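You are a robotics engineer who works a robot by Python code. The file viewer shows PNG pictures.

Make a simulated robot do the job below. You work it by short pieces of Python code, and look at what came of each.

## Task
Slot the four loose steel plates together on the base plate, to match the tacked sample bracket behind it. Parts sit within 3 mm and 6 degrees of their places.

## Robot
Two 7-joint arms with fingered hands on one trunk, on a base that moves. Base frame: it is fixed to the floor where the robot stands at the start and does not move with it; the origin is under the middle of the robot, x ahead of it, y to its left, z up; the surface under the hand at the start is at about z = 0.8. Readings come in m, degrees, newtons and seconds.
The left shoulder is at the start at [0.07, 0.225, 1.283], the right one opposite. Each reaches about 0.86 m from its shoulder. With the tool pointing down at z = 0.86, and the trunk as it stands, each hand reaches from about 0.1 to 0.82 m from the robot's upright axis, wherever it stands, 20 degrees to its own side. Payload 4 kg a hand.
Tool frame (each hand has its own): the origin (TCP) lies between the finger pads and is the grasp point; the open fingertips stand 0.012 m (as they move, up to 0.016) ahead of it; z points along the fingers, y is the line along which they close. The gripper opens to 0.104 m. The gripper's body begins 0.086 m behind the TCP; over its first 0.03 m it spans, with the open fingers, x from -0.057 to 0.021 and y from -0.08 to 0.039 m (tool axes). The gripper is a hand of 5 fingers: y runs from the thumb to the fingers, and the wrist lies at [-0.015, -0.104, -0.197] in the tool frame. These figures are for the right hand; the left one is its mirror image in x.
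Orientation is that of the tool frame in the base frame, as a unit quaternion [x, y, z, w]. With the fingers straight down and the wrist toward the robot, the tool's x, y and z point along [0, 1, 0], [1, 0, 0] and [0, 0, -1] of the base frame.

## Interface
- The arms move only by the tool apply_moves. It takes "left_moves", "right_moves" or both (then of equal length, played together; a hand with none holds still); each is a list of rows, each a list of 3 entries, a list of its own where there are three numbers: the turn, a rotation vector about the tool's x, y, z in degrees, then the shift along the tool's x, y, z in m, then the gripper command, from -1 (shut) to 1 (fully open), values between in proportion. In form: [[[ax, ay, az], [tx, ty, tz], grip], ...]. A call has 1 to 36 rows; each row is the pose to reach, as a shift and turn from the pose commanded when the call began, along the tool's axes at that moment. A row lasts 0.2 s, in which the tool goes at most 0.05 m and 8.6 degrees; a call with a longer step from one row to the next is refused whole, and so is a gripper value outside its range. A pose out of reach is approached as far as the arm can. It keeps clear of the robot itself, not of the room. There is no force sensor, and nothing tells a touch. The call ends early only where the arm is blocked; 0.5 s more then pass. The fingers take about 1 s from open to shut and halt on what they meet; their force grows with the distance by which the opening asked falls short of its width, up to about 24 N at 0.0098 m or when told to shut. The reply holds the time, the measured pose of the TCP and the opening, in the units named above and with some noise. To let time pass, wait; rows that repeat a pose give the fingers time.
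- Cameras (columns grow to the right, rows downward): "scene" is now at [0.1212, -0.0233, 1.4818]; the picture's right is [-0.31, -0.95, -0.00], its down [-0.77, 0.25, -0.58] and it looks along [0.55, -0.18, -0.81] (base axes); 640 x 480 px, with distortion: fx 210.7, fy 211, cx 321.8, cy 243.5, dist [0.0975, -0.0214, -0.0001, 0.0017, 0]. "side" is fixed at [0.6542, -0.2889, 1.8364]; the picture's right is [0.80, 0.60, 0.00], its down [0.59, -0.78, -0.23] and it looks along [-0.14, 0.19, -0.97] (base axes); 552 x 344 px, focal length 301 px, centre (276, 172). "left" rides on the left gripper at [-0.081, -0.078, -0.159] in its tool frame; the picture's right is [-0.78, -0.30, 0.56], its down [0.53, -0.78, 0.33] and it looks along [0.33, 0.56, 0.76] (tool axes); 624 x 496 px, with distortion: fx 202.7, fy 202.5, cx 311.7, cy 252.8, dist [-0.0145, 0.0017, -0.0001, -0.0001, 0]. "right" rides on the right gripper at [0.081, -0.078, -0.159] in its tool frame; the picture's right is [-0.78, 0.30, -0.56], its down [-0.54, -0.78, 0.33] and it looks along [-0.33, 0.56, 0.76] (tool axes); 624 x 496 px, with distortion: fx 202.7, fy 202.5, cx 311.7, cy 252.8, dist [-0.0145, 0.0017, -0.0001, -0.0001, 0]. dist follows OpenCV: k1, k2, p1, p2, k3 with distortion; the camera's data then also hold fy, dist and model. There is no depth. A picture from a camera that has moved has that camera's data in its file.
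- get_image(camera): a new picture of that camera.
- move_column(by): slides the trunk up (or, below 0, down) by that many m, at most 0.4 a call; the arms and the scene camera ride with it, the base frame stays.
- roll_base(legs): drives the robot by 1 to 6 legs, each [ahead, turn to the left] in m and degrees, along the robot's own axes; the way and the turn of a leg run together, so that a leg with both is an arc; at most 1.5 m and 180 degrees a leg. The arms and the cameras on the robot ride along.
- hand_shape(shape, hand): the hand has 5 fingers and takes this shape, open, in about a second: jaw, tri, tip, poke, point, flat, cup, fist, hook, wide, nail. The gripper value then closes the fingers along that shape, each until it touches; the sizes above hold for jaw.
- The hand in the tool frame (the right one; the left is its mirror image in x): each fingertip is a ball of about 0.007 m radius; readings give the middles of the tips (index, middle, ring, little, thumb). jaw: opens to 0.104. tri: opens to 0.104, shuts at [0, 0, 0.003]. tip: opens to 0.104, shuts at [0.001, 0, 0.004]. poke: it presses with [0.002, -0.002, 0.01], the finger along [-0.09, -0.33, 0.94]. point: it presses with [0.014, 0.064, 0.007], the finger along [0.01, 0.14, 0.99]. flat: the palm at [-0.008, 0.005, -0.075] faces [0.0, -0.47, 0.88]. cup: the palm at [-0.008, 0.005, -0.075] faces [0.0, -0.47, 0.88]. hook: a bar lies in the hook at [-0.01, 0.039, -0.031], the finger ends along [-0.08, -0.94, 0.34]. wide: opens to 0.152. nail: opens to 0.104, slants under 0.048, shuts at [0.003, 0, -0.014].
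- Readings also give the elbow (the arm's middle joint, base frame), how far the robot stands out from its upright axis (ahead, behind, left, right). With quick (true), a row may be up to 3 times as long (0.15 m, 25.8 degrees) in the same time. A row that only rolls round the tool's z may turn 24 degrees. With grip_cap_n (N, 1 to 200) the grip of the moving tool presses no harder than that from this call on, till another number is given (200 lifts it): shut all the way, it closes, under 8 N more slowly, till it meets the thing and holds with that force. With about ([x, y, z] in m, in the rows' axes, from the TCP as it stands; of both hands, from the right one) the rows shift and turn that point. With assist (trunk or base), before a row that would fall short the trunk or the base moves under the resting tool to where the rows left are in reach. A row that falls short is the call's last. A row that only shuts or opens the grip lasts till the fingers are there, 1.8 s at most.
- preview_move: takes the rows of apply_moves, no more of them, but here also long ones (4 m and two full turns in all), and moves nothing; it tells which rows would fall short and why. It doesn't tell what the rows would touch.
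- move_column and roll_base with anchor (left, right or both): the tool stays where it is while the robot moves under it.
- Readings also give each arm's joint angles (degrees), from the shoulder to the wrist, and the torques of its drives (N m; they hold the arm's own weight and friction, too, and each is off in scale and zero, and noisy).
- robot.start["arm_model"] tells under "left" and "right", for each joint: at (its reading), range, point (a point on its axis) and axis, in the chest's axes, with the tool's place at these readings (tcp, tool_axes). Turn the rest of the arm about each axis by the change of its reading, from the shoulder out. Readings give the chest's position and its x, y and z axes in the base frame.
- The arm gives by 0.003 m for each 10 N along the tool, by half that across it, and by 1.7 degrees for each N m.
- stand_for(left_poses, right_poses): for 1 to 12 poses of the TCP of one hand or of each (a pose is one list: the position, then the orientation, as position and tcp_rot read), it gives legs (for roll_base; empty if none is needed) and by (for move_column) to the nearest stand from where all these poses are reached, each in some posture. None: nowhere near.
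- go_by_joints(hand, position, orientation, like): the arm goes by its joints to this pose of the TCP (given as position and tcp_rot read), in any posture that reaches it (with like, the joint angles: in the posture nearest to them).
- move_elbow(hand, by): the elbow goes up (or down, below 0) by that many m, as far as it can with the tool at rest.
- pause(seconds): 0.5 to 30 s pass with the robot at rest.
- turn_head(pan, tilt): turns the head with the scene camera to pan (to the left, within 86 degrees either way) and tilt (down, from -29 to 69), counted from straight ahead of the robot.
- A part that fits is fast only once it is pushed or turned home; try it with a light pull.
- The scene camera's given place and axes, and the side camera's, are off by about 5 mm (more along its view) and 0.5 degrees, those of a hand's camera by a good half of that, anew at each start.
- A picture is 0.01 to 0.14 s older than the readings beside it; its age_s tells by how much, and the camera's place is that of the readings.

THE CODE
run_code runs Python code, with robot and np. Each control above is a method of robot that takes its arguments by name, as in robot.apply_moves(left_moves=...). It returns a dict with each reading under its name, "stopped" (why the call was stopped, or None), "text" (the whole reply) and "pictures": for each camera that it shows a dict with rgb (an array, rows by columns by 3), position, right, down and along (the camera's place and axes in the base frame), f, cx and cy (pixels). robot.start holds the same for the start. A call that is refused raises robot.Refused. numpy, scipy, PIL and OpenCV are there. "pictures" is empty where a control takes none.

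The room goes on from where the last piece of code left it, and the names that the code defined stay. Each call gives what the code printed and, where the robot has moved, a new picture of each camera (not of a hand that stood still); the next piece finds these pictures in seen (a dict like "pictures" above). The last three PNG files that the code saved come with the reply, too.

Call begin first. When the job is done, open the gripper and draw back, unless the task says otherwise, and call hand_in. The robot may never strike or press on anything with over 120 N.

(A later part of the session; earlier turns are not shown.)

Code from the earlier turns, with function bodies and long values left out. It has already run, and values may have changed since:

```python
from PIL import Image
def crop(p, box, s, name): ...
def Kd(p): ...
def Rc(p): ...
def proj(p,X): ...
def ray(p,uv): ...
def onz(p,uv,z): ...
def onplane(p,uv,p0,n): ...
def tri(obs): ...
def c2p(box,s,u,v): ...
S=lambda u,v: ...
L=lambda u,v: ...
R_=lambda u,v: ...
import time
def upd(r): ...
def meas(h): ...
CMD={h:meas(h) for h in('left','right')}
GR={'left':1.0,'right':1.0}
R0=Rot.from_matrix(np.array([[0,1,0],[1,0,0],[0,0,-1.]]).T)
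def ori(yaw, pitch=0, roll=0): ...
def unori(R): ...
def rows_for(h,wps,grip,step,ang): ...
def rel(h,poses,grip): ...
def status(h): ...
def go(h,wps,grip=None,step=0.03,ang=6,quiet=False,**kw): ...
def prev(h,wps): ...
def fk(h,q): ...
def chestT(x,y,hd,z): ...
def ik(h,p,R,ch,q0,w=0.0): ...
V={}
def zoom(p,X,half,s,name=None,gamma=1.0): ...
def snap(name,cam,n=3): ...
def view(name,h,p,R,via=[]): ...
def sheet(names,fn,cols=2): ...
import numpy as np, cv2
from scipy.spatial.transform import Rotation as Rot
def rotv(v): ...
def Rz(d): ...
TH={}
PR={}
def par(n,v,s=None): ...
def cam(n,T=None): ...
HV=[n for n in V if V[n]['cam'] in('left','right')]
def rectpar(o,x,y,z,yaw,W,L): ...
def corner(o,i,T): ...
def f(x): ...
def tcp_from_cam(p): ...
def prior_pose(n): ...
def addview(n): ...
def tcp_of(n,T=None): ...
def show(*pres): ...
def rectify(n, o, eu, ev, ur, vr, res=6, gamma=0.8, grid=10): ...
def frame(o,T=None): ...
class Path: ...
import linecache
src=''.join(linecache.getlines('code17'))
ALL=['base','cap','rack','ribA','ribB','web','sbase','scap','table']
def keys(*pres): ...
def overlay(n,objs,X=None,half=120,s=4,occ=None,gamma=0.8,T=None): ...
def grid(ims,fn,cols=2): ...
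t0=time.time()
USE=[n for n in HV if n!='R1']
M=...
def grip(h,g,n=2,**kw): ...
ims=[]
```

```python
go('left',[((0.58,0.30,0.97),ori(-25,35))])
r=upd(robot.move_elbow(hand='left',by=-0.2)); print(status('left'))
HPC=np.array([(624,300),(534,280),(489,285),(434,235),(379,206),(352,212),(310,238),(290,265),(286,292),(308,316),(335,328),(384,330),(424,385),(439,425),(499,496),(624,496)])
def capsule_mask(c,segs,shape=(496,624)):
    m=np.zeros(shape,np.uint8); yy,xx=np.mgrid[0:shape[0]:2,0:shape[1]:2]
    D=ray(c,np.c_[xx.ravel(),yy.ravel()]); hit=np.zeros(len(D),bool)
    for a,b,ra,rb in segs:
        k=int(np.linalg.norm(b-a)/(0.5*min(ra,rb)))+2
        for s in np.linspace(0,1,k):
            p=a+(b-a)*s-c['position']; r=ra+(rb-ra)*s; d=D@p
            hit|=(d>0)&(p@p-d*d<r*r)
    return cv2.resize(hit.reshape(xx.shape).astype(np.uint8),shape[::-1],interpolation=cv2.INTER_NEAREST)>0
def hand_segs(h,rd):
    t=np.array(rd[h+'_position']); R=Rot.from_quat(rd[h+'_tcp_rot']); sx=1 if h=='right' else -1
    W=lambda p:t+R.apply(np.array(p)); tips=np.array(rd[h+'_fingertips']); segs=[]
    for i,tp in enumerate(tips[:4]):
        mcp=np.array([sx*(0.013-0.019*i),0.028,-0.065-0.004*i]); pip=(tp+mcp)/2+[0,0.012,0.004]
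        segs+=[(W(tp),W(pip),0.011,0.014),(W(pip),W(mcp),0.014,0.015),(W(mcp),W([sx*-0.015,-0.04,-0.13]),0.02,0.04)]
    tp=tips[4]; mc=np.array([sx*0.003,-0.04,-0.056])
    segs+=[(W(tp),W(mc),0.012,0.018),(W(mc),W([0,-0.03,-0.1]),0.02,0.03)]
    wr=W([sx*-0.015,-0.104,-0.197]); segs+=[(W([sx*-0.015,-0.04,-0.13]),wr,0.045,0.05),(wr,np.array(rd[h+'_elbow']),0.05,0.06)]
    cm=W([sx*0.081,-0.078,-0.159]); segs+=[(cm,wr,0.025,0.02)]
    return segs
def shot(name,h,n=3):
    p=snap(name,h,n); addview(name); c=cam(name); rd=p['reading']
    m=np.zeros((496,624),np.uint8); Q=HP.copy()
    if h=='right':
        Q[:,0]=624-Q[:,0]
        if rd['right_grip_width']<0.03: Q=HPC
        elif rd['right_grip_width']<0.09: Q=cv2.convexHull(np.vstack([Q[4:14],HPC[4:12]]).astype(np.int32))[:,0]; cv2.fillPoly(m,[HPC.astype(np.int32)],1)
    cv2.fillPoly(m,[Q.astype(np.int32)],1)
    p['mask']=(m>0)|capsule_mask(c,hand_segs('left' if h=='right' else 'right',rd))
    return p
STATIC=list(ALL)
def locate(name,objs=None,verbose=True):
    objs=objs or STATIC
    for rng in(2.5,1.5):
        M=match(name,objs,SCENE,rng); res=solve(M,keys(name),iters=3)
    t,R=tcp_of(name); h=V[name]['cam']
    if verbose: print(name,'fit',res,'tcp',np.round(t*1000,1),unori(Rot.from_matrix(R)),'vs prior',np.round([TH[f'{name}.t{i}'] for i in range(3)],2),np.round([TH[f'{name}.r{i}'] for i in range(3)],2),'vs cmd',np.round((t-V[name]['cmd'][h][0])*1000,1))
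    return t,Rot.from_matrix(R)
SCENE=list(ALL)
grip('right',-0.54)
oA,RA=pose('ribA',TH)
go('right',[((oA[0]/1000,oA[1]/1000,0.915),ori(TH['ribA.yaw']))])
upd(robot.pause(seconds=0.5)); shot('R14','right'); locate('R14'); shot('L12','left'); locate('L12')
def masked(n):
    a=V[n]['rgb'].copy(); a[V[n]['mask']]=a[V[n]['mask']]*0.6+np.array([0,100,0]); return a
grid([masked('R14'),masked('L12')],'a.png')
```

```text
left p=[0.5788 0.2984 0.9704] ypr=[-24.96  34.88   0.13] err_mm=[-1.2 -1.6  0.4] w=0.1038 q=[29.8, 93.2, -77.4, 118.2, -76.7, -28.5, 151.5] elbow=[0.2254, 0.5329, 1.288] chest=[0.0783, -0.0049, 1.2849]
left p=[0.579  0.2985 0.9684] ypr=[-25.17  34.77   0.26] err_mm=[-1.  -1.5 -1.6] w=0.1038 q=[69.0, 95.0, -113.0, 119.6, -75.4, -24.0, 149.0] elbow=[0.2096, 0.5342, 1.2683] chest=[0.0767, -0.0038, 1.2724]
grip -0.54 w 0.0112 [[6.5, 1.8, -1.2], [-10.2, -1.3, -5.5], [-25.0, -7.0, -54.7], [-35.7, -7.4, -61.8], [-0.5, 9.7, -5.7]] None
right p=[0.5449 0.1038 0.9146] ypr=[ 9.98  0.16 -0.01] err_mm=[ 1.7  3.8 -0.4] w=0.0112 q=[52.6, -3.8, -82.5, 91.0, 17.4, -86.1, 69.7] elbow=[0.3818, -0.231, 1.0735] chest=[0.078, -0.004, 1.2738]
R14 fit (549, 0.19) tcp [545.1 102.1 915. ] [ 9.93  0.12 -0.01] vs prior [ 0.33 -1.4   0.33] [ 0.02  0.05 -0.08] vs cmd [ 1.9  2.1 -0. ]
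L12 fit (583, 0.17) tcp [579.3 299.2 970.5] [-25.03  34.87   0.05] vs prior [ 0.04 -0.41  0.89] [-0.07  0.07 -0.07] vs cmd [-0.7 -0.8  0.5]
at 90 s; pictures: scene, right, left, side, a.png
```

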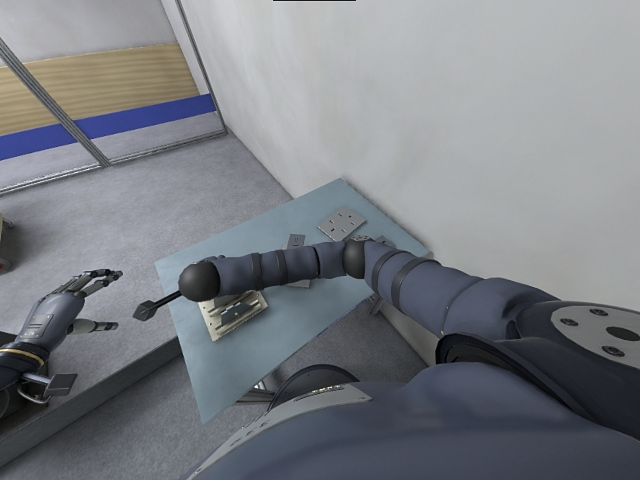

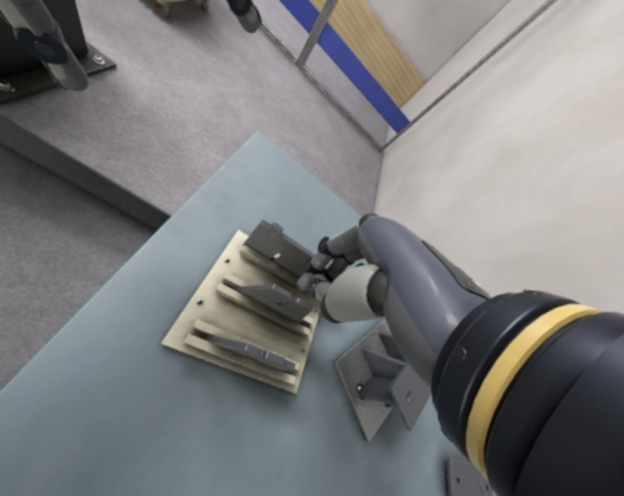

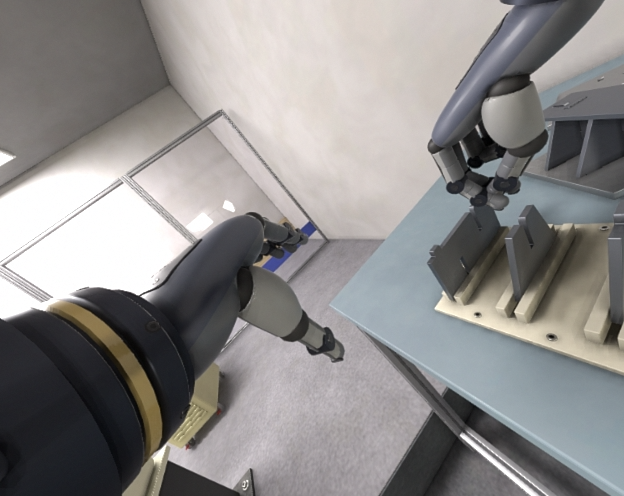

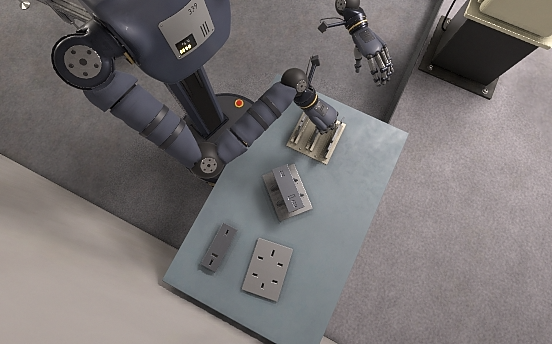

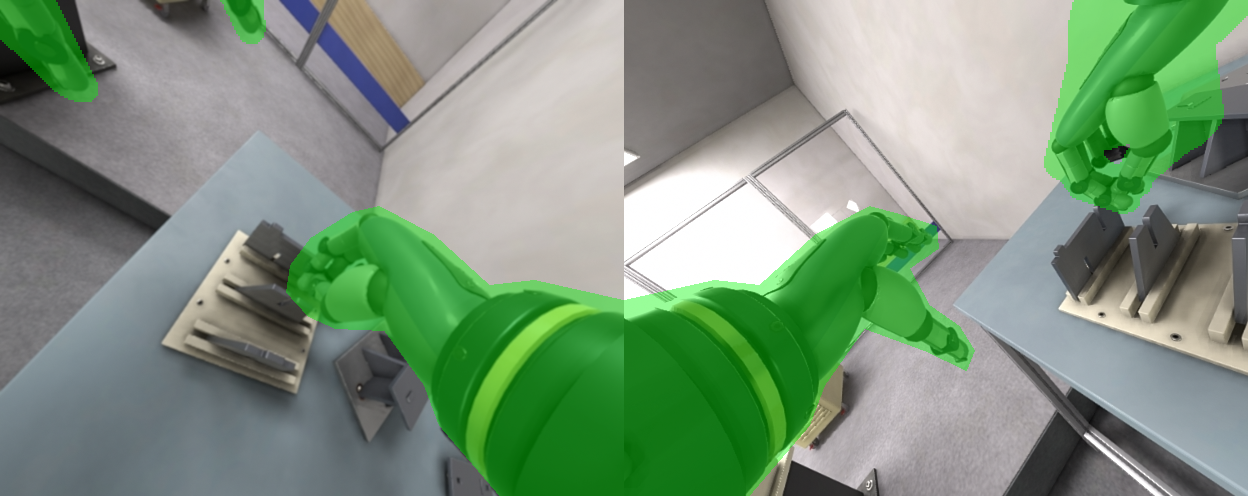

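```python
go('right',[((oA[0]/1000,oA[1]/1000,0.96),ori(TH['ribA.yaw']))])
grip('right',1,4); grip('right',-0.54,3)
```

```text
right p=[0.5441 0.1027 0.9561] ypr=[ 9.98  0.16 -0.01] err_mm=[ 0.9  2.7 -3.9] w=0.0112 q=[61.7, -3.6, -85.1, 94.5, 26.0, -88.8, 74.6] elbow=[0.4082, -0.237, 1.1196] chest=[0.0778, -0.0045, 1.274]
grip 1 w 0.1018 [[9.4, 58.5, 3.5], [-9.1, 58.9, 4.0], [-25.0, -7.0, -54.7], [-35.7, -7.4, -61.8], [-0.3, -59.7, 2.2]] None
grip -0.54 w 0.0255 [[7.6, 18.5, 3.9], [-8.5, 18.9, 3.7], [-25.0, -7.0, -54.7], [-36.0, -8.0, -61.1], [-0.8, -19.6, 3.2]] None
at 96 s; pictures: scene, right, side
```

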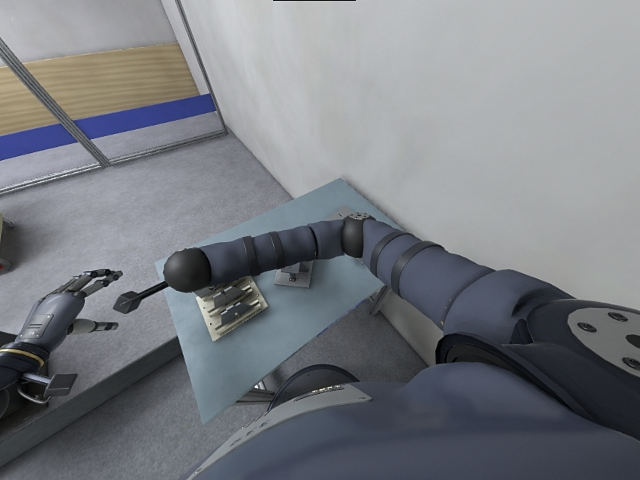

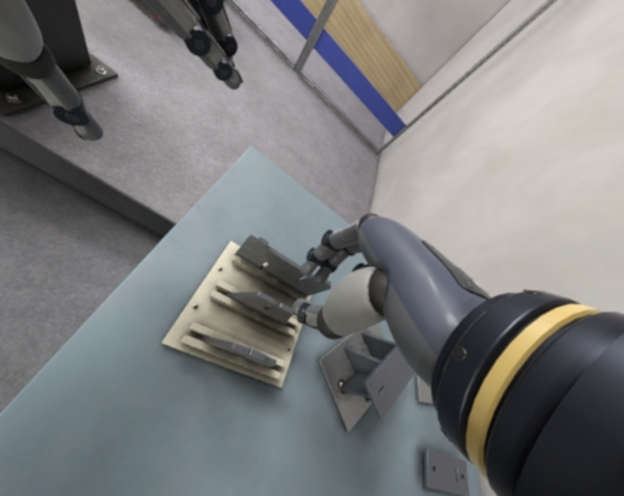

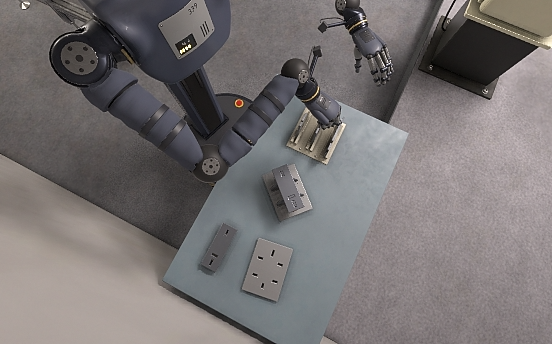

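```python
CNT={'left':12,'right':14}
def look(h,objs=None,wait=0.5,verbose=True):
    if wait: upd(robot.pause(seconds=wait))
    CNT[h]+=1; n=h[0].upper()+str(CNT[h]); shot(n,h); t,R=locate(n,objs,verbose); return n,t,R
def nudge(h,dp,dR=None,step=0.01,ang=3,**kw):
    p,R=CMD[h]; return go(h,[(p+np.array(dp),(dR*R) if dR is not None else R)],step=step,ang=ang,**kw)
def sync(h,t,R): CMD[h]=(np.array(t),R)
go('right',[((oA[0]/1000,oA[1]/1000,0.90),ori(TH['ribA.yaw']))],step=0.015)
n,t,R=look('right'); sync('right',t,R)
go('right',[((oA[0]/1000,oA[1]/1000,0.895),ori(TH['ribA.yaw'])),((oA[0]/1000,oA[1]/1000,0.868),ori(TH['ribA.yaw']))],step=0.008)
n,t,R=look('right'); nl,_,_=look('left',wait=0)
print('tcp in rib frame',(t*1000-oA)@RA)
grid([np.array(zoom(cam(n),t,70,4,gamma=0.8)[0]),np.array(zoom(cam(nl),t,70,4,gamma=0.8)[0])],'a.png')
```

```text
right p=[0.5432 0.1019 0.8973] ypr=[ 9.98  0.07 -0.09] err_mm=[-0.   1.9 -2.7] w=0.0253 q=[57.3, -3.2, -89.7, 89.8, 21.4, -82.3, 76.3] elbow=[0.3955, -0.2356, 1.095] chest=[0.0783, -0.0056, 1.2726]
R15 fit (557, 0.2) tcp [543.2 101.6 897.7] [9.95 0.07 0.01] vs prior [ 0.13 -0.82  0.21] [-0.    0.03 -0.01] vs cmd [-0.   1.7 -2.3]
right p=[0.543  0.1004 0.8691] ypr=[ 9.98  0.07 -0.09] err_mm=[-0.2  0.4  1.1] w=0.0253 q=[54.9, -3.0, -91.2, 87.1, 19.0, -79.0, 76.6] elbow=[0.386, -0.2364, 1.0842] chest=[0.0782, -0.0054, 1.2725]
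R16 fit (607, 0.22) tcp [543.4  99.5 869.8] [9.95 0.09 0.  ] vs prior [ 0.64 -0.45  0.54] [ 0.01  0.03 -0.07] vs cmd [ 0.2 -0.4  1.8]
L13 fit (467, 0.157) tcp [579.3 299.1 970.6] [-25.02  34.85   0.1 ] vs prior [-0.05 -0.46  0.88] [-0.03  0.07 -0.04] vs cmd [-0.7 -0.9  0.6]
tcp in rib frame [ 0.4139 -0.5756 55.3354]
at 100 s; pictures: scene, right, side, a.png
```

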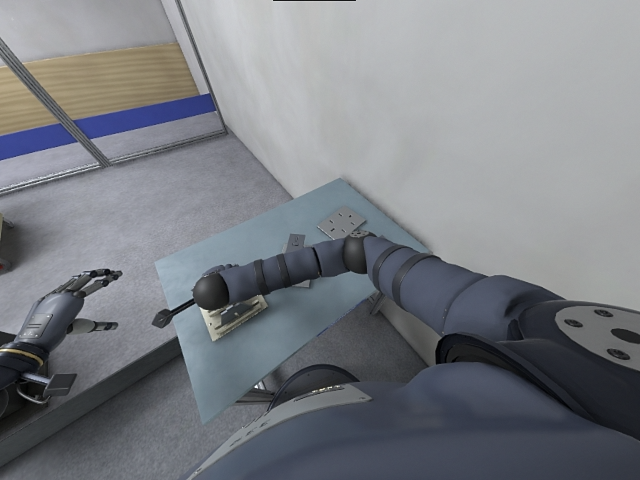

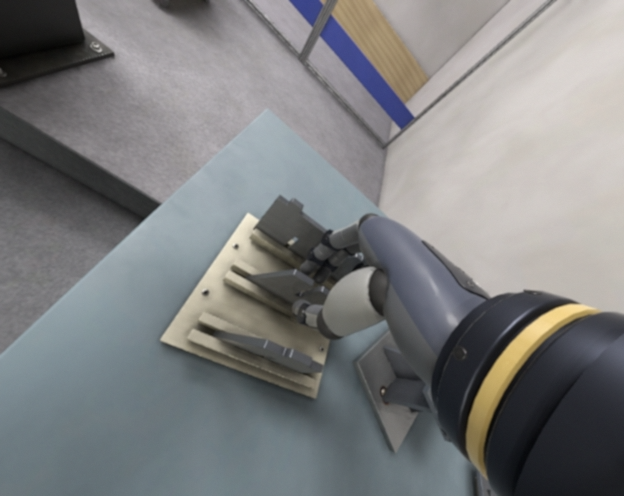

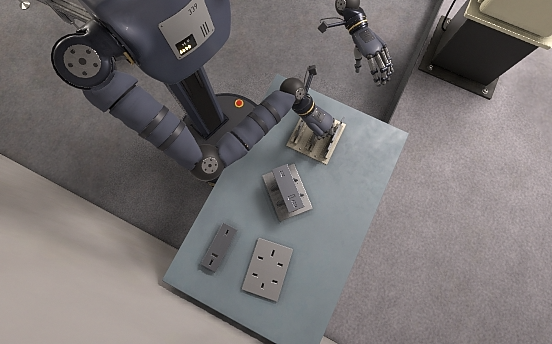

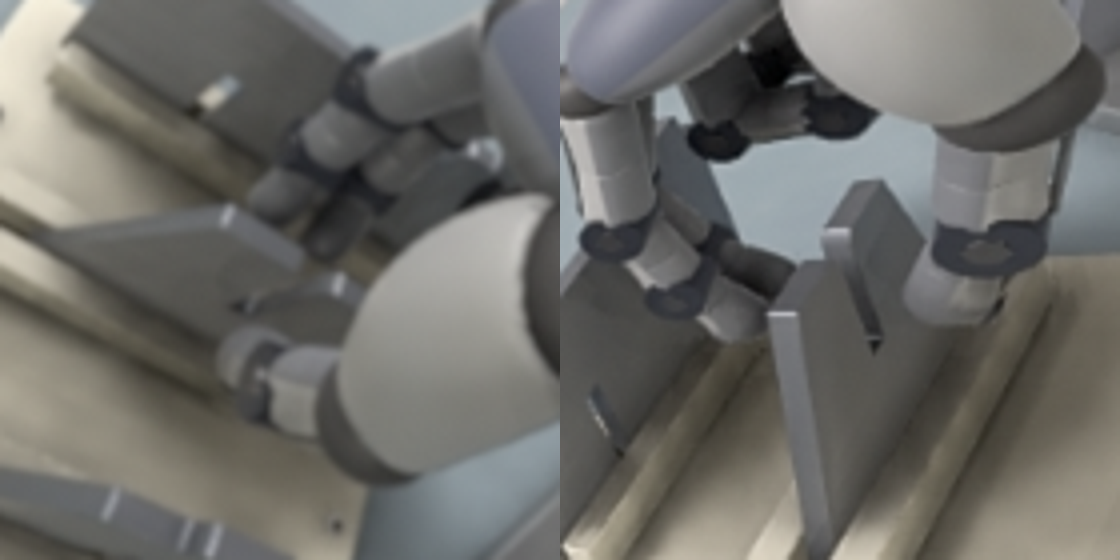

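```python
grip('right',-0.8,2); grip('right',-1,4)
STATIC=[o for o in ALL if o!='ribA']
def fitobj(o,views,rngs=(3,2,1.5),extra=[],verbose=True,vfree=True):
    for k in('pit','rol'): PR[f'{o}.{k}']=(TH[f'{o}.{k}'],None)
    for rng in rngs:
        M=[m for n in views for m in match(n,[o]+(STATIC if vfree else []),SCENE,rng,spacing=1.5)]
        res=solve(M,keys(o)+(keys(*views) if vfree else [])+extra,iters=3)
    if verbose: print(o,'fit',res,'n',[sum(len(m['q']) for m in M if m['o']==o and m['n']==n) for n in views],{k.split('.')[1]:(round(TH[k],2),round(float(SD[k]),2)) for k in keys(o)})
def inhand(o,n):
    t,R=tcp_of(n); p,Q=pose(o,TH); pl=R.T@(p-t*1000); Ql=R.T@Q
    return pl,Ql
def ih_print(o,n):
    pl,Ql=inhand(o,n); print('in hand',np.round(pl,2),'rot(tool axes)',np.round((Rot.from_matrix(Ql)*R0).as_rotvec(degrees=True),2))
n,t,R=look('right'); nl,_,_=look('left',wait=0)
fitobj('ribA',[n,nl]); ih_print('ribA',n)
grid([overlay(v,['ribA'],t,70,4,SCENE) for v in(n,nl)],'a.png')
```

```text
grip -0.8 w 0.0119 [[7.6, 10.1, 2.2], [-9.0, 8.7, 2.8], [-24.8, -7.5, -59.9], [-35.7, -7.2, -66.3], [1.3, -6.9, 1.3]] None
grip -1 w 0.0059 [[7.7, 7.0, 2.7], [-12.0, 6.2, 2.0], [-25.0, -5.3, -65.1], [-36.7, -5.7, -70.0], [-0.3, -2.5, -0.1]] None
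R17 fit (556, 0.2) tcp [543.3  99.5 870.1] [ 9.94 -0.02  0.1 ] vs prior [ 0.33 -0.54  0.04] [ 0.04  0.04 -0.02] vs cmd [ 0.1 -0.4  2.1]
L14 fit (418, 0.148) tcp [579.  299.2 970.6] [-25.01  34.86   0.1 ] vs prior [ 0.03 -0.48  0.84] [-0.04  0.07 -0.04] vs cmd [-1.  -0.8  0.6]
ribA fit (1372, 0.159) n [62, 53] {'x': (545.7, 0.66), 'y': (97.16, 0.6), 'z': (816.33, 1.17), 'yaw': (10.72, 0.38), 'pit': (-3.75, 0.75), 'rol': (-2.04, 1.35)}
in hand [-2.84  1.94 53.77] rot(tool axes) [-3.78 -2.11 -0.72]
at 103 s; pictures: scene, right, side, a.png
```

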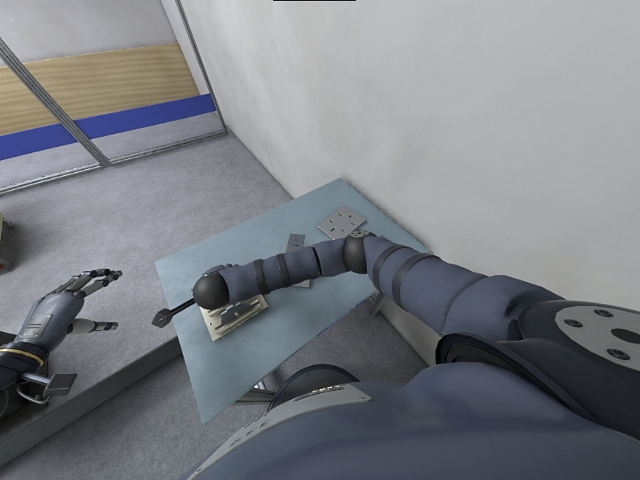

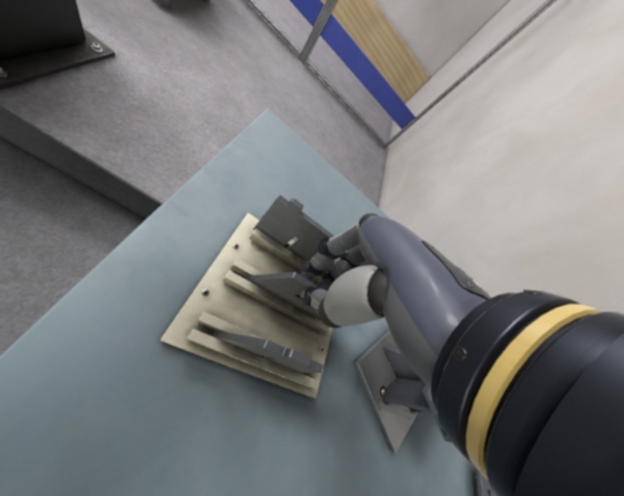

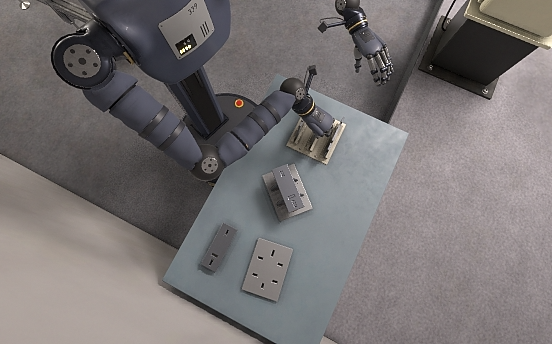

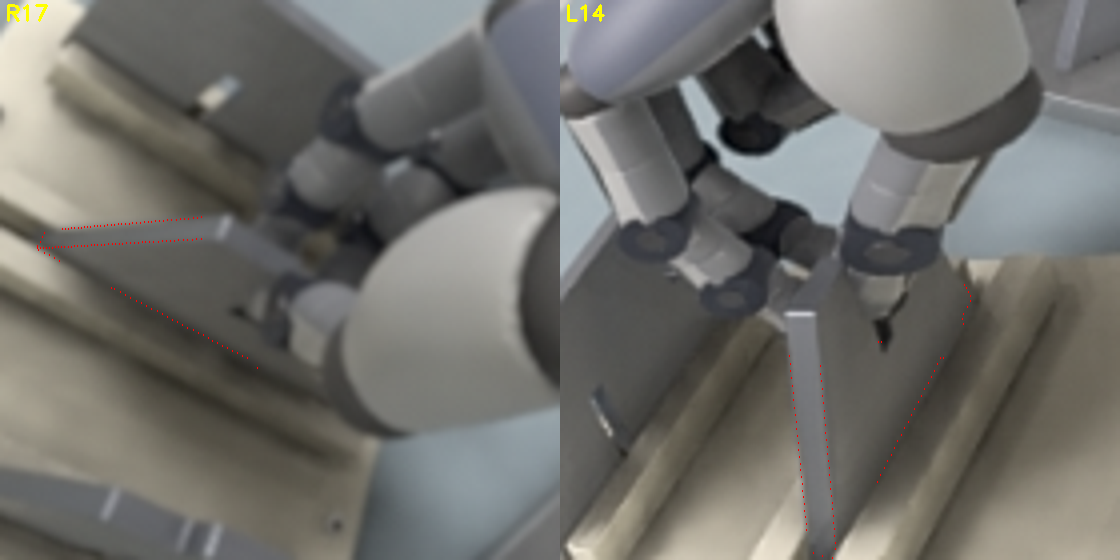

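```python
grip('right',-0.8,2); grip('right',-0.54,3)
n,t,R=look('right'); nl,_,_=look('left',wait=0)
grid([np.array(zoom(cam(n),t,70,4,gamma=0.8)[0]),np.array(zoom(cam(nl),t,70,4,gamma=0.8)[0])],'a.png')
```

```text
grip -0.8 w 0.0123 [[8.2, 7.3, 2.3], [-13.4, 7.8, 2.2], [-25.1, -4.8, -63.0], [-36.7, -6.6, -69.1], [0.2, -9.4, 1.2]] None
grip -0.54 w 0.0235 [[7.8, 19.4, 3.9], [-9.4, 19.3, 3.6], [-25.3, -7.0, -55.5], [-36.2, -9.5, -61.8], [0.2, -21.2, 3.4]] None
R18 fit (560, 0.193) tcp [543.7  98.9 869.1] [ 9.92 -0.04  0.02] vs prior [ 0.17 -0.22  0.39] [ 0.03  0.04 -0.06] vs cmd [ 0.4 -1.1  1.1]
L15 fit (381, 0.152) tcp [579.3 299.1 970.5] [-25.01  34.86   0.1 ] vs prior [ 0.   -0.49  0.81] [-0.03  0.06 -0.03] vs cmd [-0.7 -0.9  0.5]
at 106 s; pictures: scene, right, side, a.png
```

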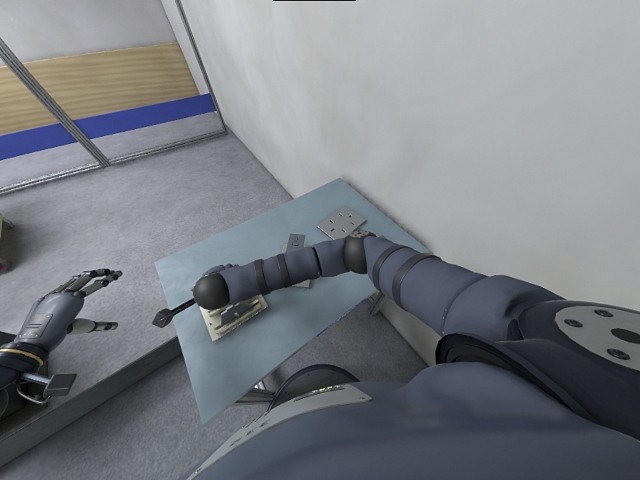

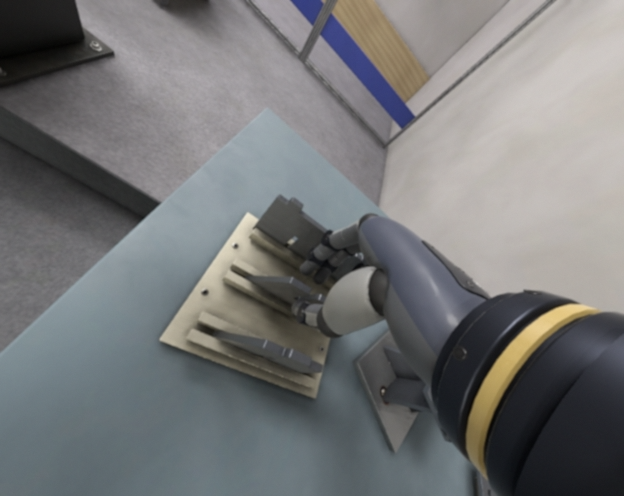

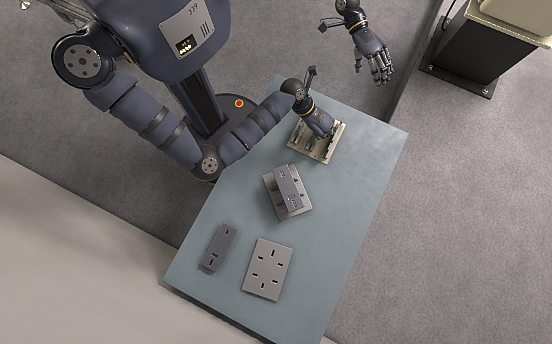

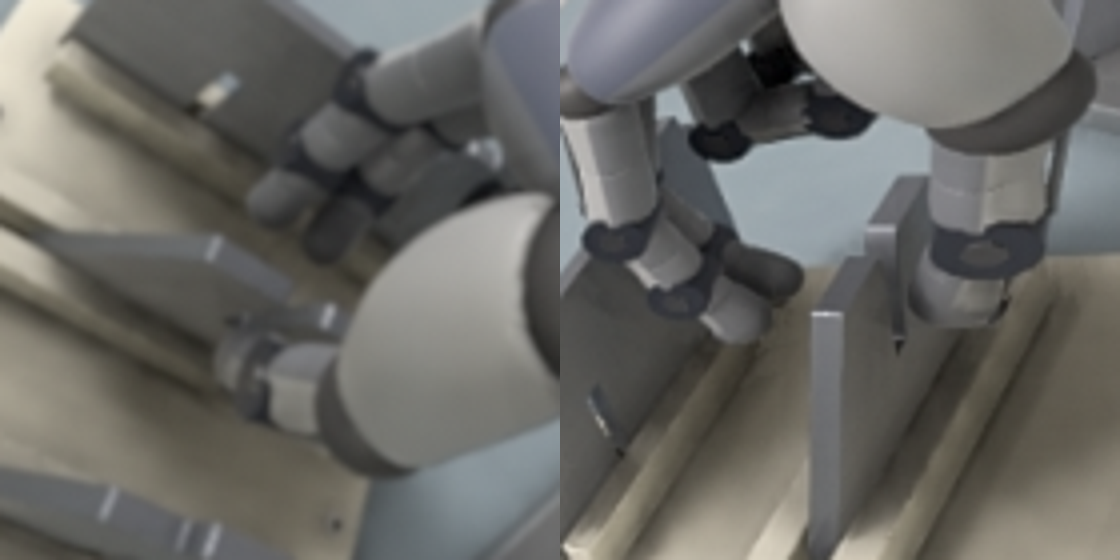

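```python
def zp(v,X,half,s,u,w):
    c=proj(cam(v),X)[0]; return c2p((int(c[0]-half),int(c[1]-half)),s,u,w)
for nm,a,b in[('i tip',(270,200),(745,315)),('i dip',(305,160),(678,298)),('i pip',(355,80),(612,238)),('i mcp',(505,20),(590,75)),('m tip',(332,235),(778,275)),('t tip',(240,365),(945,290)),('t ip',(258,372),(985,250)),('t mcp',(350,410),(1015,110))]:
    X,e=tri([(cam(n),zp(n,t,70,4,*a)),(cam(nl),zp(nl,t,70,4,b[0]-560,b[1]))]); print(nm,np.round(R.inv().apply(X-t)*1000,1),e)
```

```text
i tip [11.6 17.  -0.2] [array([-0.2,  0.4]), array([-0.5, -0.1])]
i dip [ 7.1 33.  -2.1] [array([ 0.4, -0.7]), array([0.9, 0.3])]
i pip [ 17.3  35.6 -34.2] [array([ 0.3, -0.4]), array([0.4, 0.2])]
i mcp [ 20.8  19.7 -86. ] [array([ 1.4, -1.6]), array([1.3, 0.7])]
m tip [-9.8 19.3  3.6] [array([-0.7,  1.2]), array([-1.6, -0.4])]
t tip [  5.3 -21.8  -2.2] [array([ 0.5, -1.7]), array([2.5, 0.1])]
t ip [  7.5 -28.5 -15.9] [array([-0.3,  0.8]), array([-1.2, -0. ])]
t mcp [  7.  -38.4 -50.3] [array([ 0. , -0.1]), array([ 0.1, -0. ])]
at 106 s; pictures: none, as the robot has not moved
```

```python
def capsule_depth(c,segs,shape=(496,624)):
    yy,xx=np.mgrid[0:shape[0]:2,0:shape[1]:2]
    D=ray(c,np.c_[xx.ravel()+0.5,yy.ravel()+0.5]); dep=np.full(len(D),1e9)
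    for a,b,ra,rb in segs:
        k=int(np.linalg.norm(b-a)/(0.5*min(ra,rb)))+2
        for s in np.linspace(0,1,k):
            p=a+(b-a)*s-c['position']; r=ra+(rb-ra)*s; d=D@p
            hit=(d>0)&(p@p-d*d<r*r); dep[hit]=np.minimum(dep[hit],d[hit]-r*0.7)
    return cv2.resize(dep.reshape(xx.shape).astype(np.float32),shape[::-1],interpolation=cv2.INTER_NEAREST)
def hand_segs(h,rd,own=False):
    t=np.array(rd[h+'_position']); R=Rot.from_quat(rd[h+'_tcp_rot']); sx=np.array([1 if h=='right' else -1,1,1])
    W=lambda p:t+R.apply(np.array(p)*sx/1000); tips=np.array(rd[h+'_fingertips'])*sx*1000; segs=[]
    for i,tp in enumerate(tips[:4]):
        mcp=np.array([15-19*i,26,-70-2*i])
        if tp[2]<-40: dip=tp+[0,12,10]; pip=tp+[0,30,22]
        else:
            k=np.clip(1-tp[1]/75,0,1); dip=tp+[2,15*k,-15+10*k]; pip=(tp+mcp)/2+[1,8+12*k,4]
        segs+=[(W(tp),W(dip),0.009,0.0105),(W(dip),W(pip),0.0105,0.012),(W(pip),W(mcp),0.012,0.013)]
        if not own: segs+=[(W(mcp),W([-15,-40,-130]),0.017,0.035)]
    tp=tips[4]; ip=tp+[2,-8,-18]; mc=np.array([4,tp[1]*0.6-26,-53])
    segs+=[(W(tp),W(ip),0.0095,0.012),(W(ip),W(mc),0.012,0.015),(W(mc),W([5,-28,-85]),0.017,0.022)]
    if not own:
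        wr=W([-15,-104,-197]); segs+=[(W([-15,-40,-130]),wr,0.042,0.05),(wr,np.array(rd[h+'_elbow']),0.05,0.06),(W([81,-78,-159]),wr,0.025,0.02)]
    return segs
HPB=np.array([(624,300),(534,282),(489,286),(434,236),(379,208),(355,212),(355,250),(366,272),(366,318),(384,330),(424,385),(439,425),(499,496),(624,496)])
def remask(name):
    p=V[name]; h=p['cam']; c=cam(name); rd=p['reading']; m=np.zeros((496,624),np.uint8)
    if h=='right': cv2.fillPoly(m,[HPB.astype(np.int32)],1)
    else: cv2.fillPoly(m,[HP.astype(np.int32)],1)
    p['mask']=m>0
    p['dep']=capsule_depth(c,hand_segs('left' if h=='right' else 'right',rd)+(hand_segs(h,rd,True) if h=='right' else []))
def shot(name,h,n=3):
    p=snap(name,h,n); addview(name); remask(name); return p
s2=src[src.index('def samples('):src.index('from scipy.spatial import cKDTree')]
s2=s2.replace("&~occluded(X,C,prs)","&~occluded(X,C,prs)\n        if 'dep' in V[n]: ok&=np.linalg.norm(X-C,axis=1)/1000<V[n]['dep'][uv[:,1].astype(int),uv[:,0].astype(int)]")
exec(s2)
for v in(n,nl): remask(v)
def setpose(o,p,Q):
    for k,v in zip('xyz',p): TH[f'{o}.{k}']=float(v)
    y,pt,rl=Rot.from_matrix(Q).as_euler('ZYX',degrees=True); TH[o+'.yaw'],TH[o+'.pit'],TH[o+'.rol']=float(y),float(pt),float(rl)
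setpose('ribA',oA,RA@rotv([0,np.radians(-6),0]))
fitobj('ribA',[n,nl]); ih_print('ribA',n)
def masked(n):
    a=V[n]['rgb'].copy(); m=V[n]['mask']|(V[n]['dep']<10); a[m]=a[m]*0.6+np.array([0,100,0]); return a
grid([overlay(v,['ribA'],t,70,4,SCENE) for v in(n,nl)]+[masked(n),masked(nl)],'a.png')
```

```text
ribA fit (1466, 0.173) n [111, 105] {'x': (543.74, 0.42), 'y': (98.76, 0.68), 'z': (814.28, 0.47), 'yaw': (9.9, 0.22), 'pit': (-7.04, 0.26), 'rol': (-0.67, 0.6)}
in hand [-0.14  0.08 54.85] rot(tool axes) [-7.09 -0.7   0.07]
at 106 s; pictures: a.png
```

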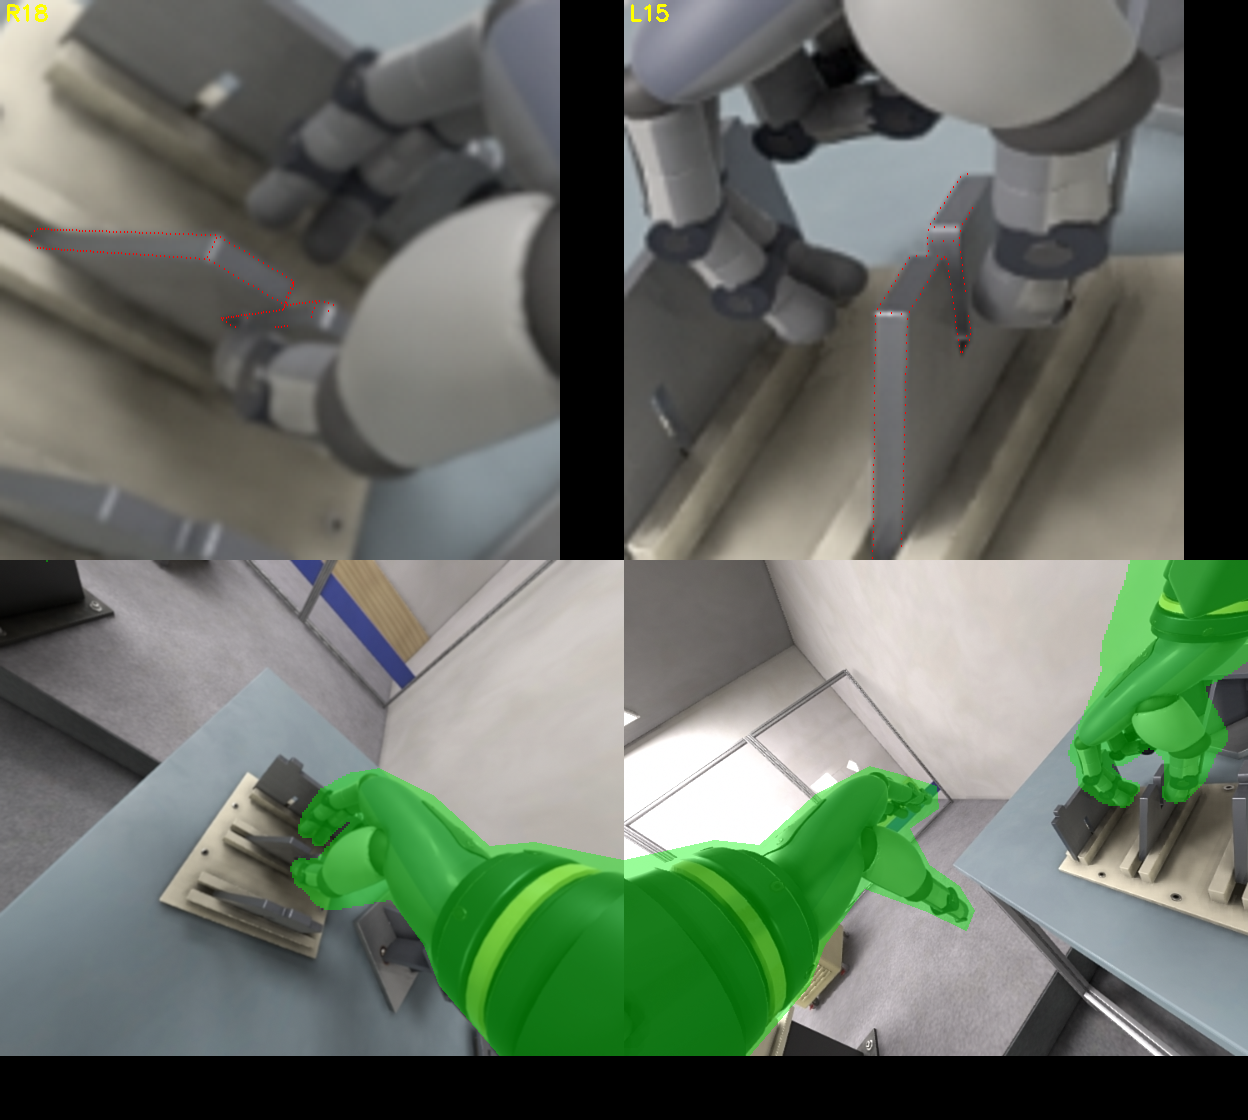

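```python
yaw=9.9; ex=Rz(yaw)[:,1]; ey=Rz(yaw)[:,0]
nudge('right',ex*0.014,step=0.007)
grip('right',-0.7,2); grip('right',-0.83,3); grip('right',-0.54,3)
n,t,R=look('right'); nl,_,_=look('left',wait=0)
setpose('ribA',oA,RA); fitobj('ribA',[n,nl],rngs=(4,2,1.5)); ih_print('ribA',n)
grid([overlay(v,['ribA'],t,70,4,SCENE) for v in(n,nl)],'a.png')
nudge('right',[0,0,0.07],step=0.015)
r=upd(robot.hand_shape(shape='jaw',hand='right')); GR['right']=1
grip('right',-0.6,3)
```

```text
right p=[0.5416 0.1142 0.8702] ypr=[ 9.98 -0.09 -0.07] err_mm=[0.8 0.4 2.2] w=0.0228 q=[55.3, -5.3, -91.9, 85.1, 19.5, -79.1, 77.5] elbow=[0.3878, -0.2225, 1.0861] chest=[0.0779, -0.0049, 1.272]
grip -0.7 w 0.0131 [[7.5, 15.3, 4.9], [-9.2, 15.6, 4.0], [-25.3, -7.0, -55.5], [-36.2, -9.5, -61.8], [-0.1, -15.8, 3.1]] None
grip -0.83 w 0.0094 [[8.4, 12.0, 4.4], [-9.3, 11.0, 4.0], [-25.2, -6.7, -55.9], [-36.8, -7.8, -60.3], [-0.9, -12.1, 2.7]] None
grip -0.54 w 0.0228 [[9.0, 18.9, 3.9], [-9.3, 18.7, 3.8], [-25.2, -6.6, -55.2], [-36.8, -7.8, -60.3], [0.2, -20.7, 3.4]] None
R19 fit (412, 0.22) tcp [541.3 112.8 869.7] [ 9.95 -0.09  0.  ] vs prior [ 0.16 -0.39  0.5 ] [-0.03  0.01 -0.02] vs cmd [ 0.5 -0.9  1.7]
L16 fit (390, 0.171) tcp [579.2 299.1 970.5] [-25.01  34.85   0.1 ] vs prior [-0.08 -0.45  0.82] [-0.04  0.07 -0.03] vs cmd [-0.8 -0.9  0.5]
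ribA fit (1274, 0.18) n [114, 111] {'x': (543.71, 0.45), 'y': (98.91, 0.56), 'z': (813.61, 0.42), 'yaw': (9.88, 0.22), 'pit': (0.37, 0.3), 'rol': (0.06, 0.49)}
in hand [-14.15  -0.    56.14] rot(tool axes) [0.27 0.08 0.09]
right p=[0.5396 0.1127 0.9402] ypr=[ 9.98 -0.07  0.09] err_mm=[-1.2 -1.1  2.2] w=0.0228 q=[60.5, -5.3, -86.9, 91.9, 24.7, -87.2, 75.8] elbow=[0.4049, -0.2263, 1.113] chest=[0.0786, -0.0043, 1.2731]
grip -0.6 w 0.0215 [[6.4, 17.0, 4.5], [-11.5, 18.5, 4.2], [-27.9, 18.5, -0.6], [-43.3, 20.4, -11.8], [0.1, -18.2, 3.4]] None
at 115 s; pictures: scene, right, side, a.png
```

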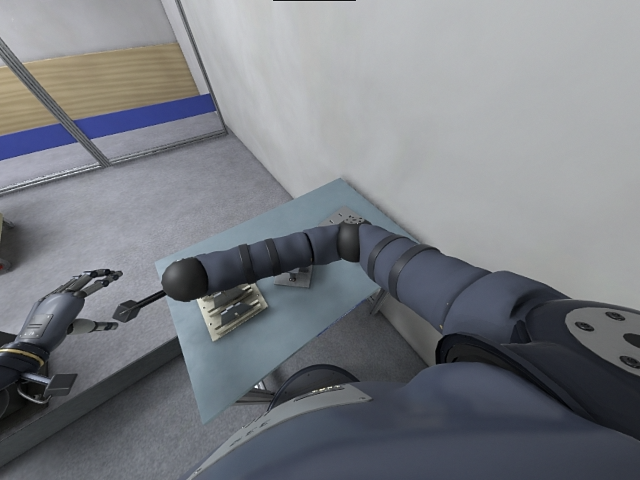

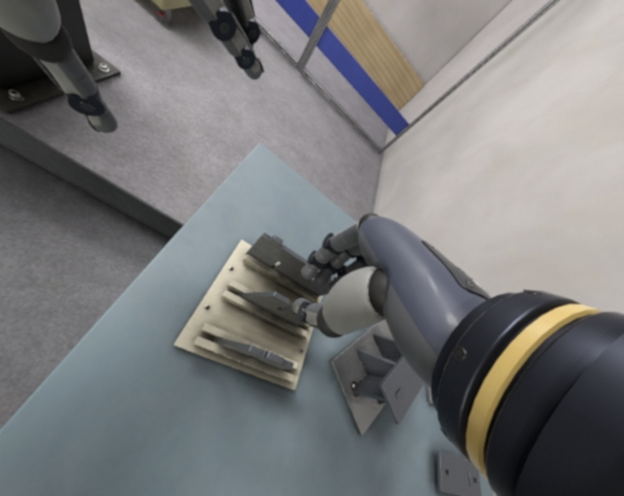

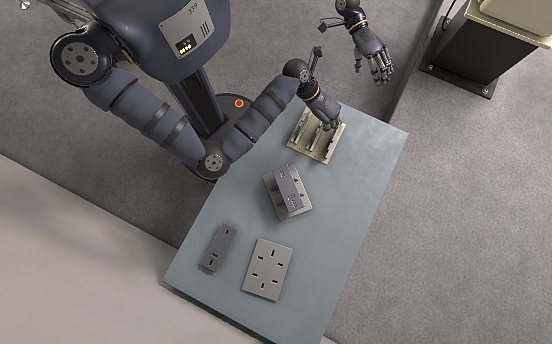

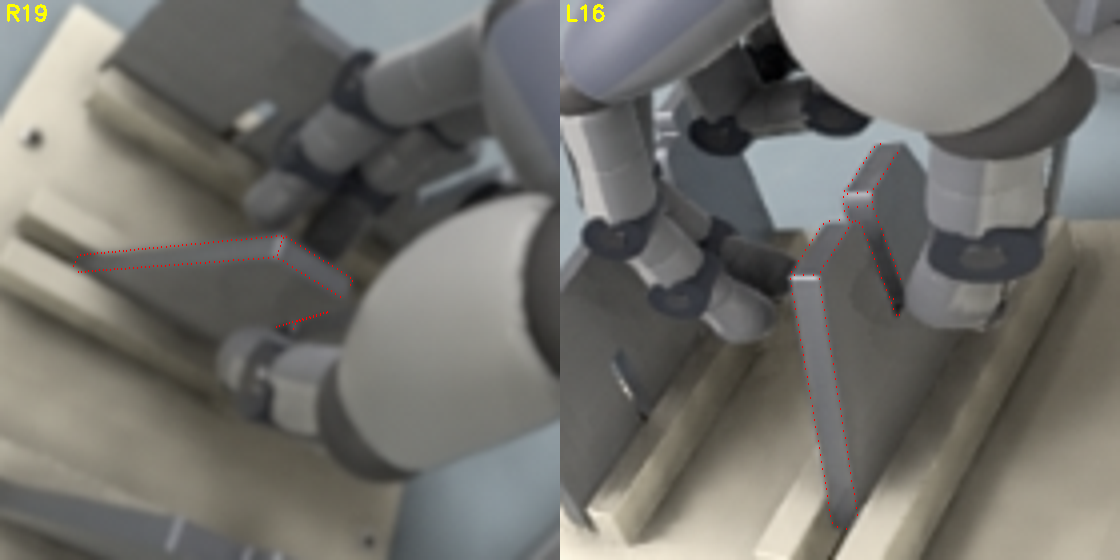

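```python
oA,RA=pose('ribA',TH); gp=oA/1000+ex*0.008
n,t,R=look('right'); sync('right',t,R)
go('right',[((gp[0],gp[1],0.91),ori(yaw)),((gp[0],gp[1],0.855),ori(yaw))],step=0.01)
n,t,R=look('right'); nl,_,_=look('left',wait=0); print('tcp in rib frame',(t*1000-oA)@RA)
grid([np.array(zoom(cam(n),t,100,4,gamma=0.8)[0]),np.array(zoom(cam(nl),t+[0,0,0.02],100,4,gamma=0.8)[0])],'a.png')
```

```text
R20 fit (405, 0.177) tcp [540.6 112.9 939.5] [ 9.86 -0.04  0.06] vs prior [ 0.99  0.17 -0.15] [ 0.01  0.01 -0.09] vs cmd [-0.2 -0.9  1.5]
right p=[0.5427 0.1088 0.8556] ypr=[ 9.98 -0.07  0.09] err_mm=[0.4 2.  0.6] w=0.0215 q=[54.2, -4.5, -92.6, 83.9, 18.4, -76.9, 77.5] elbow=[0.3832, -0.2285, 1.0806] chest=[0.0786, -0.0042, 1.2735]
R21 fit (441, 0.2) tcp [543.3 107.2 855.8] [ 9.97 -0.09 -0.03] vs prior [ 0.64 -0.6   0.53] [-0.08  0.01 -0.01] vs cmd [1.  0.4 0.8]
L17 fit (365, 0.162) tcp [579.2 299.  970.4] [-25.02  34.85   0.11] vs prior [-0.09 -0.5   0.83] [-0.02  0.06 -0.03] vs cmd [-0.8 -1.   0.4]
tcp in rib frame [ 0.7426  8.3026 42.2271]
at 118 s; pictures: scene, right, side, a.png
```

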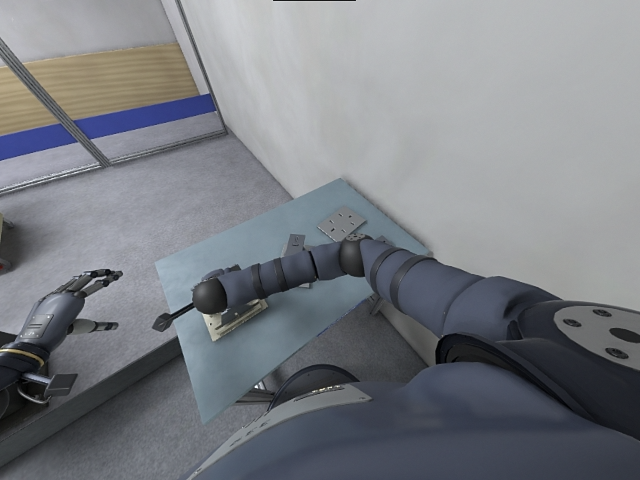

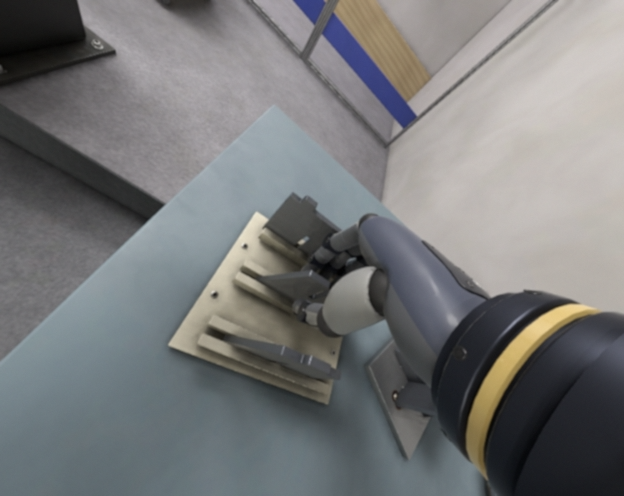

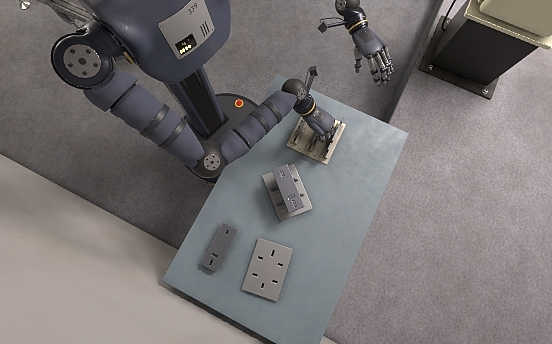

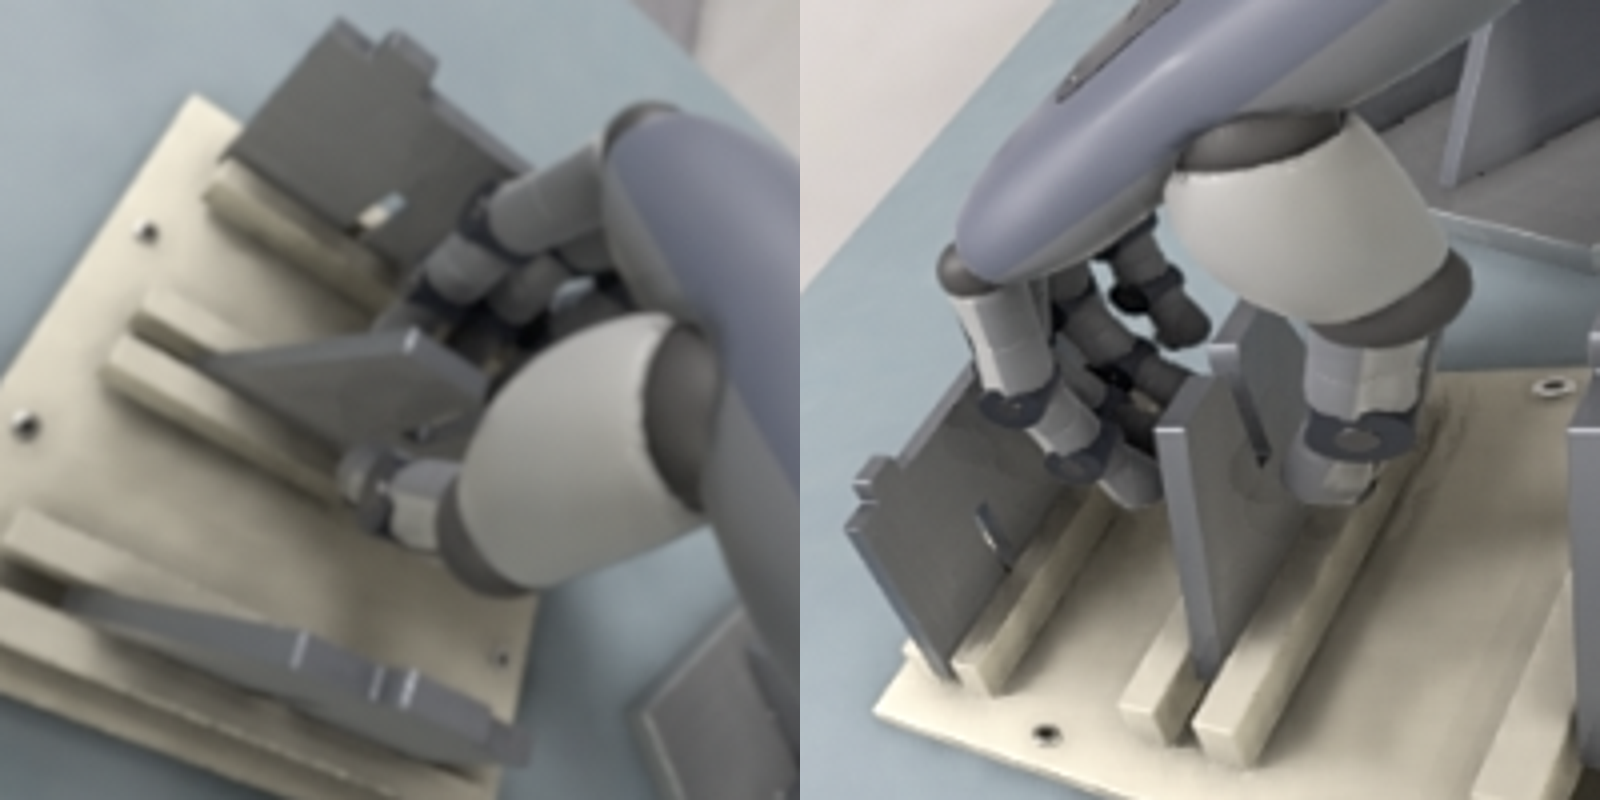

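```python
sync('right',t,R); gp=oA/1000+ex*0.011
go('right',[((gp[0],gp[1],0.842),ori(yaw))],step=0.005)
grip('right',-0.8,2); grip('right',-1,4)
n,t,R=look('right'); nl,_,_=look('left',wait=0)
fitobj('ribA',[n,nl]); ih_print('ribA',n)
grid([overlay(v,['ribA'],t+[0,0,0.01],80,4,SCENE) for v in(n,nl)],'a.png')
```

```text
right p=[0.5407 0.1103 0.841 ] ypr=[ 9.98 -0.07  0.09] err_mm=[-1.1  0.6 -1. ] w=0.0215 q=[52.8, -5.0, -93.4, 81.9, 17.1, -75.4, 77.8] elbow=[0.3806, -0.2235, 1.0756] chest=[0.0786, -0.0043, 1.2735]
grip -0.8 w 0.0118 [[6.5, 12.5, 3.9], [-11.4, 11.7, 3.9], [-26.8, 12.9, 0.2], [-43.6, 15.3, -12.5], [-0.4, -12.5, 2.5]] None
grip -1 w 0.002 [[12.0, 3.7, 3.2], [-11.9, 4.5, 1.7], [-27.1, 5.2, 0.0], [-43.7, 4.1, -12.9], [1.2, -10.6, 2.8]] None
R22 fit (469, 0.29) tcp [541.8 110.  841.7] [10.03 -0.05 -0.1 ] vs prior [ 0.68 -0.2   0.45] [-0.07  0.05 -0.06] vs cmd [-0.   0.3 -0.3]
L18 fit (359, 0.156) tcp [579.4 298.9 970.5] [-25.03  34.84   0.11] vs prior [-0.02 -0.74  0.91] [-0.03  0.06 -0.02] vs cmd [-0.6 -1.1  0.5]
ribA fit (1220, 0.228) n [65, 64] {'x': (542.71, 0.92), 'y': (94.89, 0.85), 'z': (811.73, 0.87), 'yaw': (7.4, 0.61), 'pit': (2.79, 0.77), 'rol': (-2.44, 1.02)}
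in hand [-15.03  -1.74  29.94] rot(tool axes) [ 2.79 -2.27  2.56]
at 122 s; pictures: scene, right, side, a.png
```

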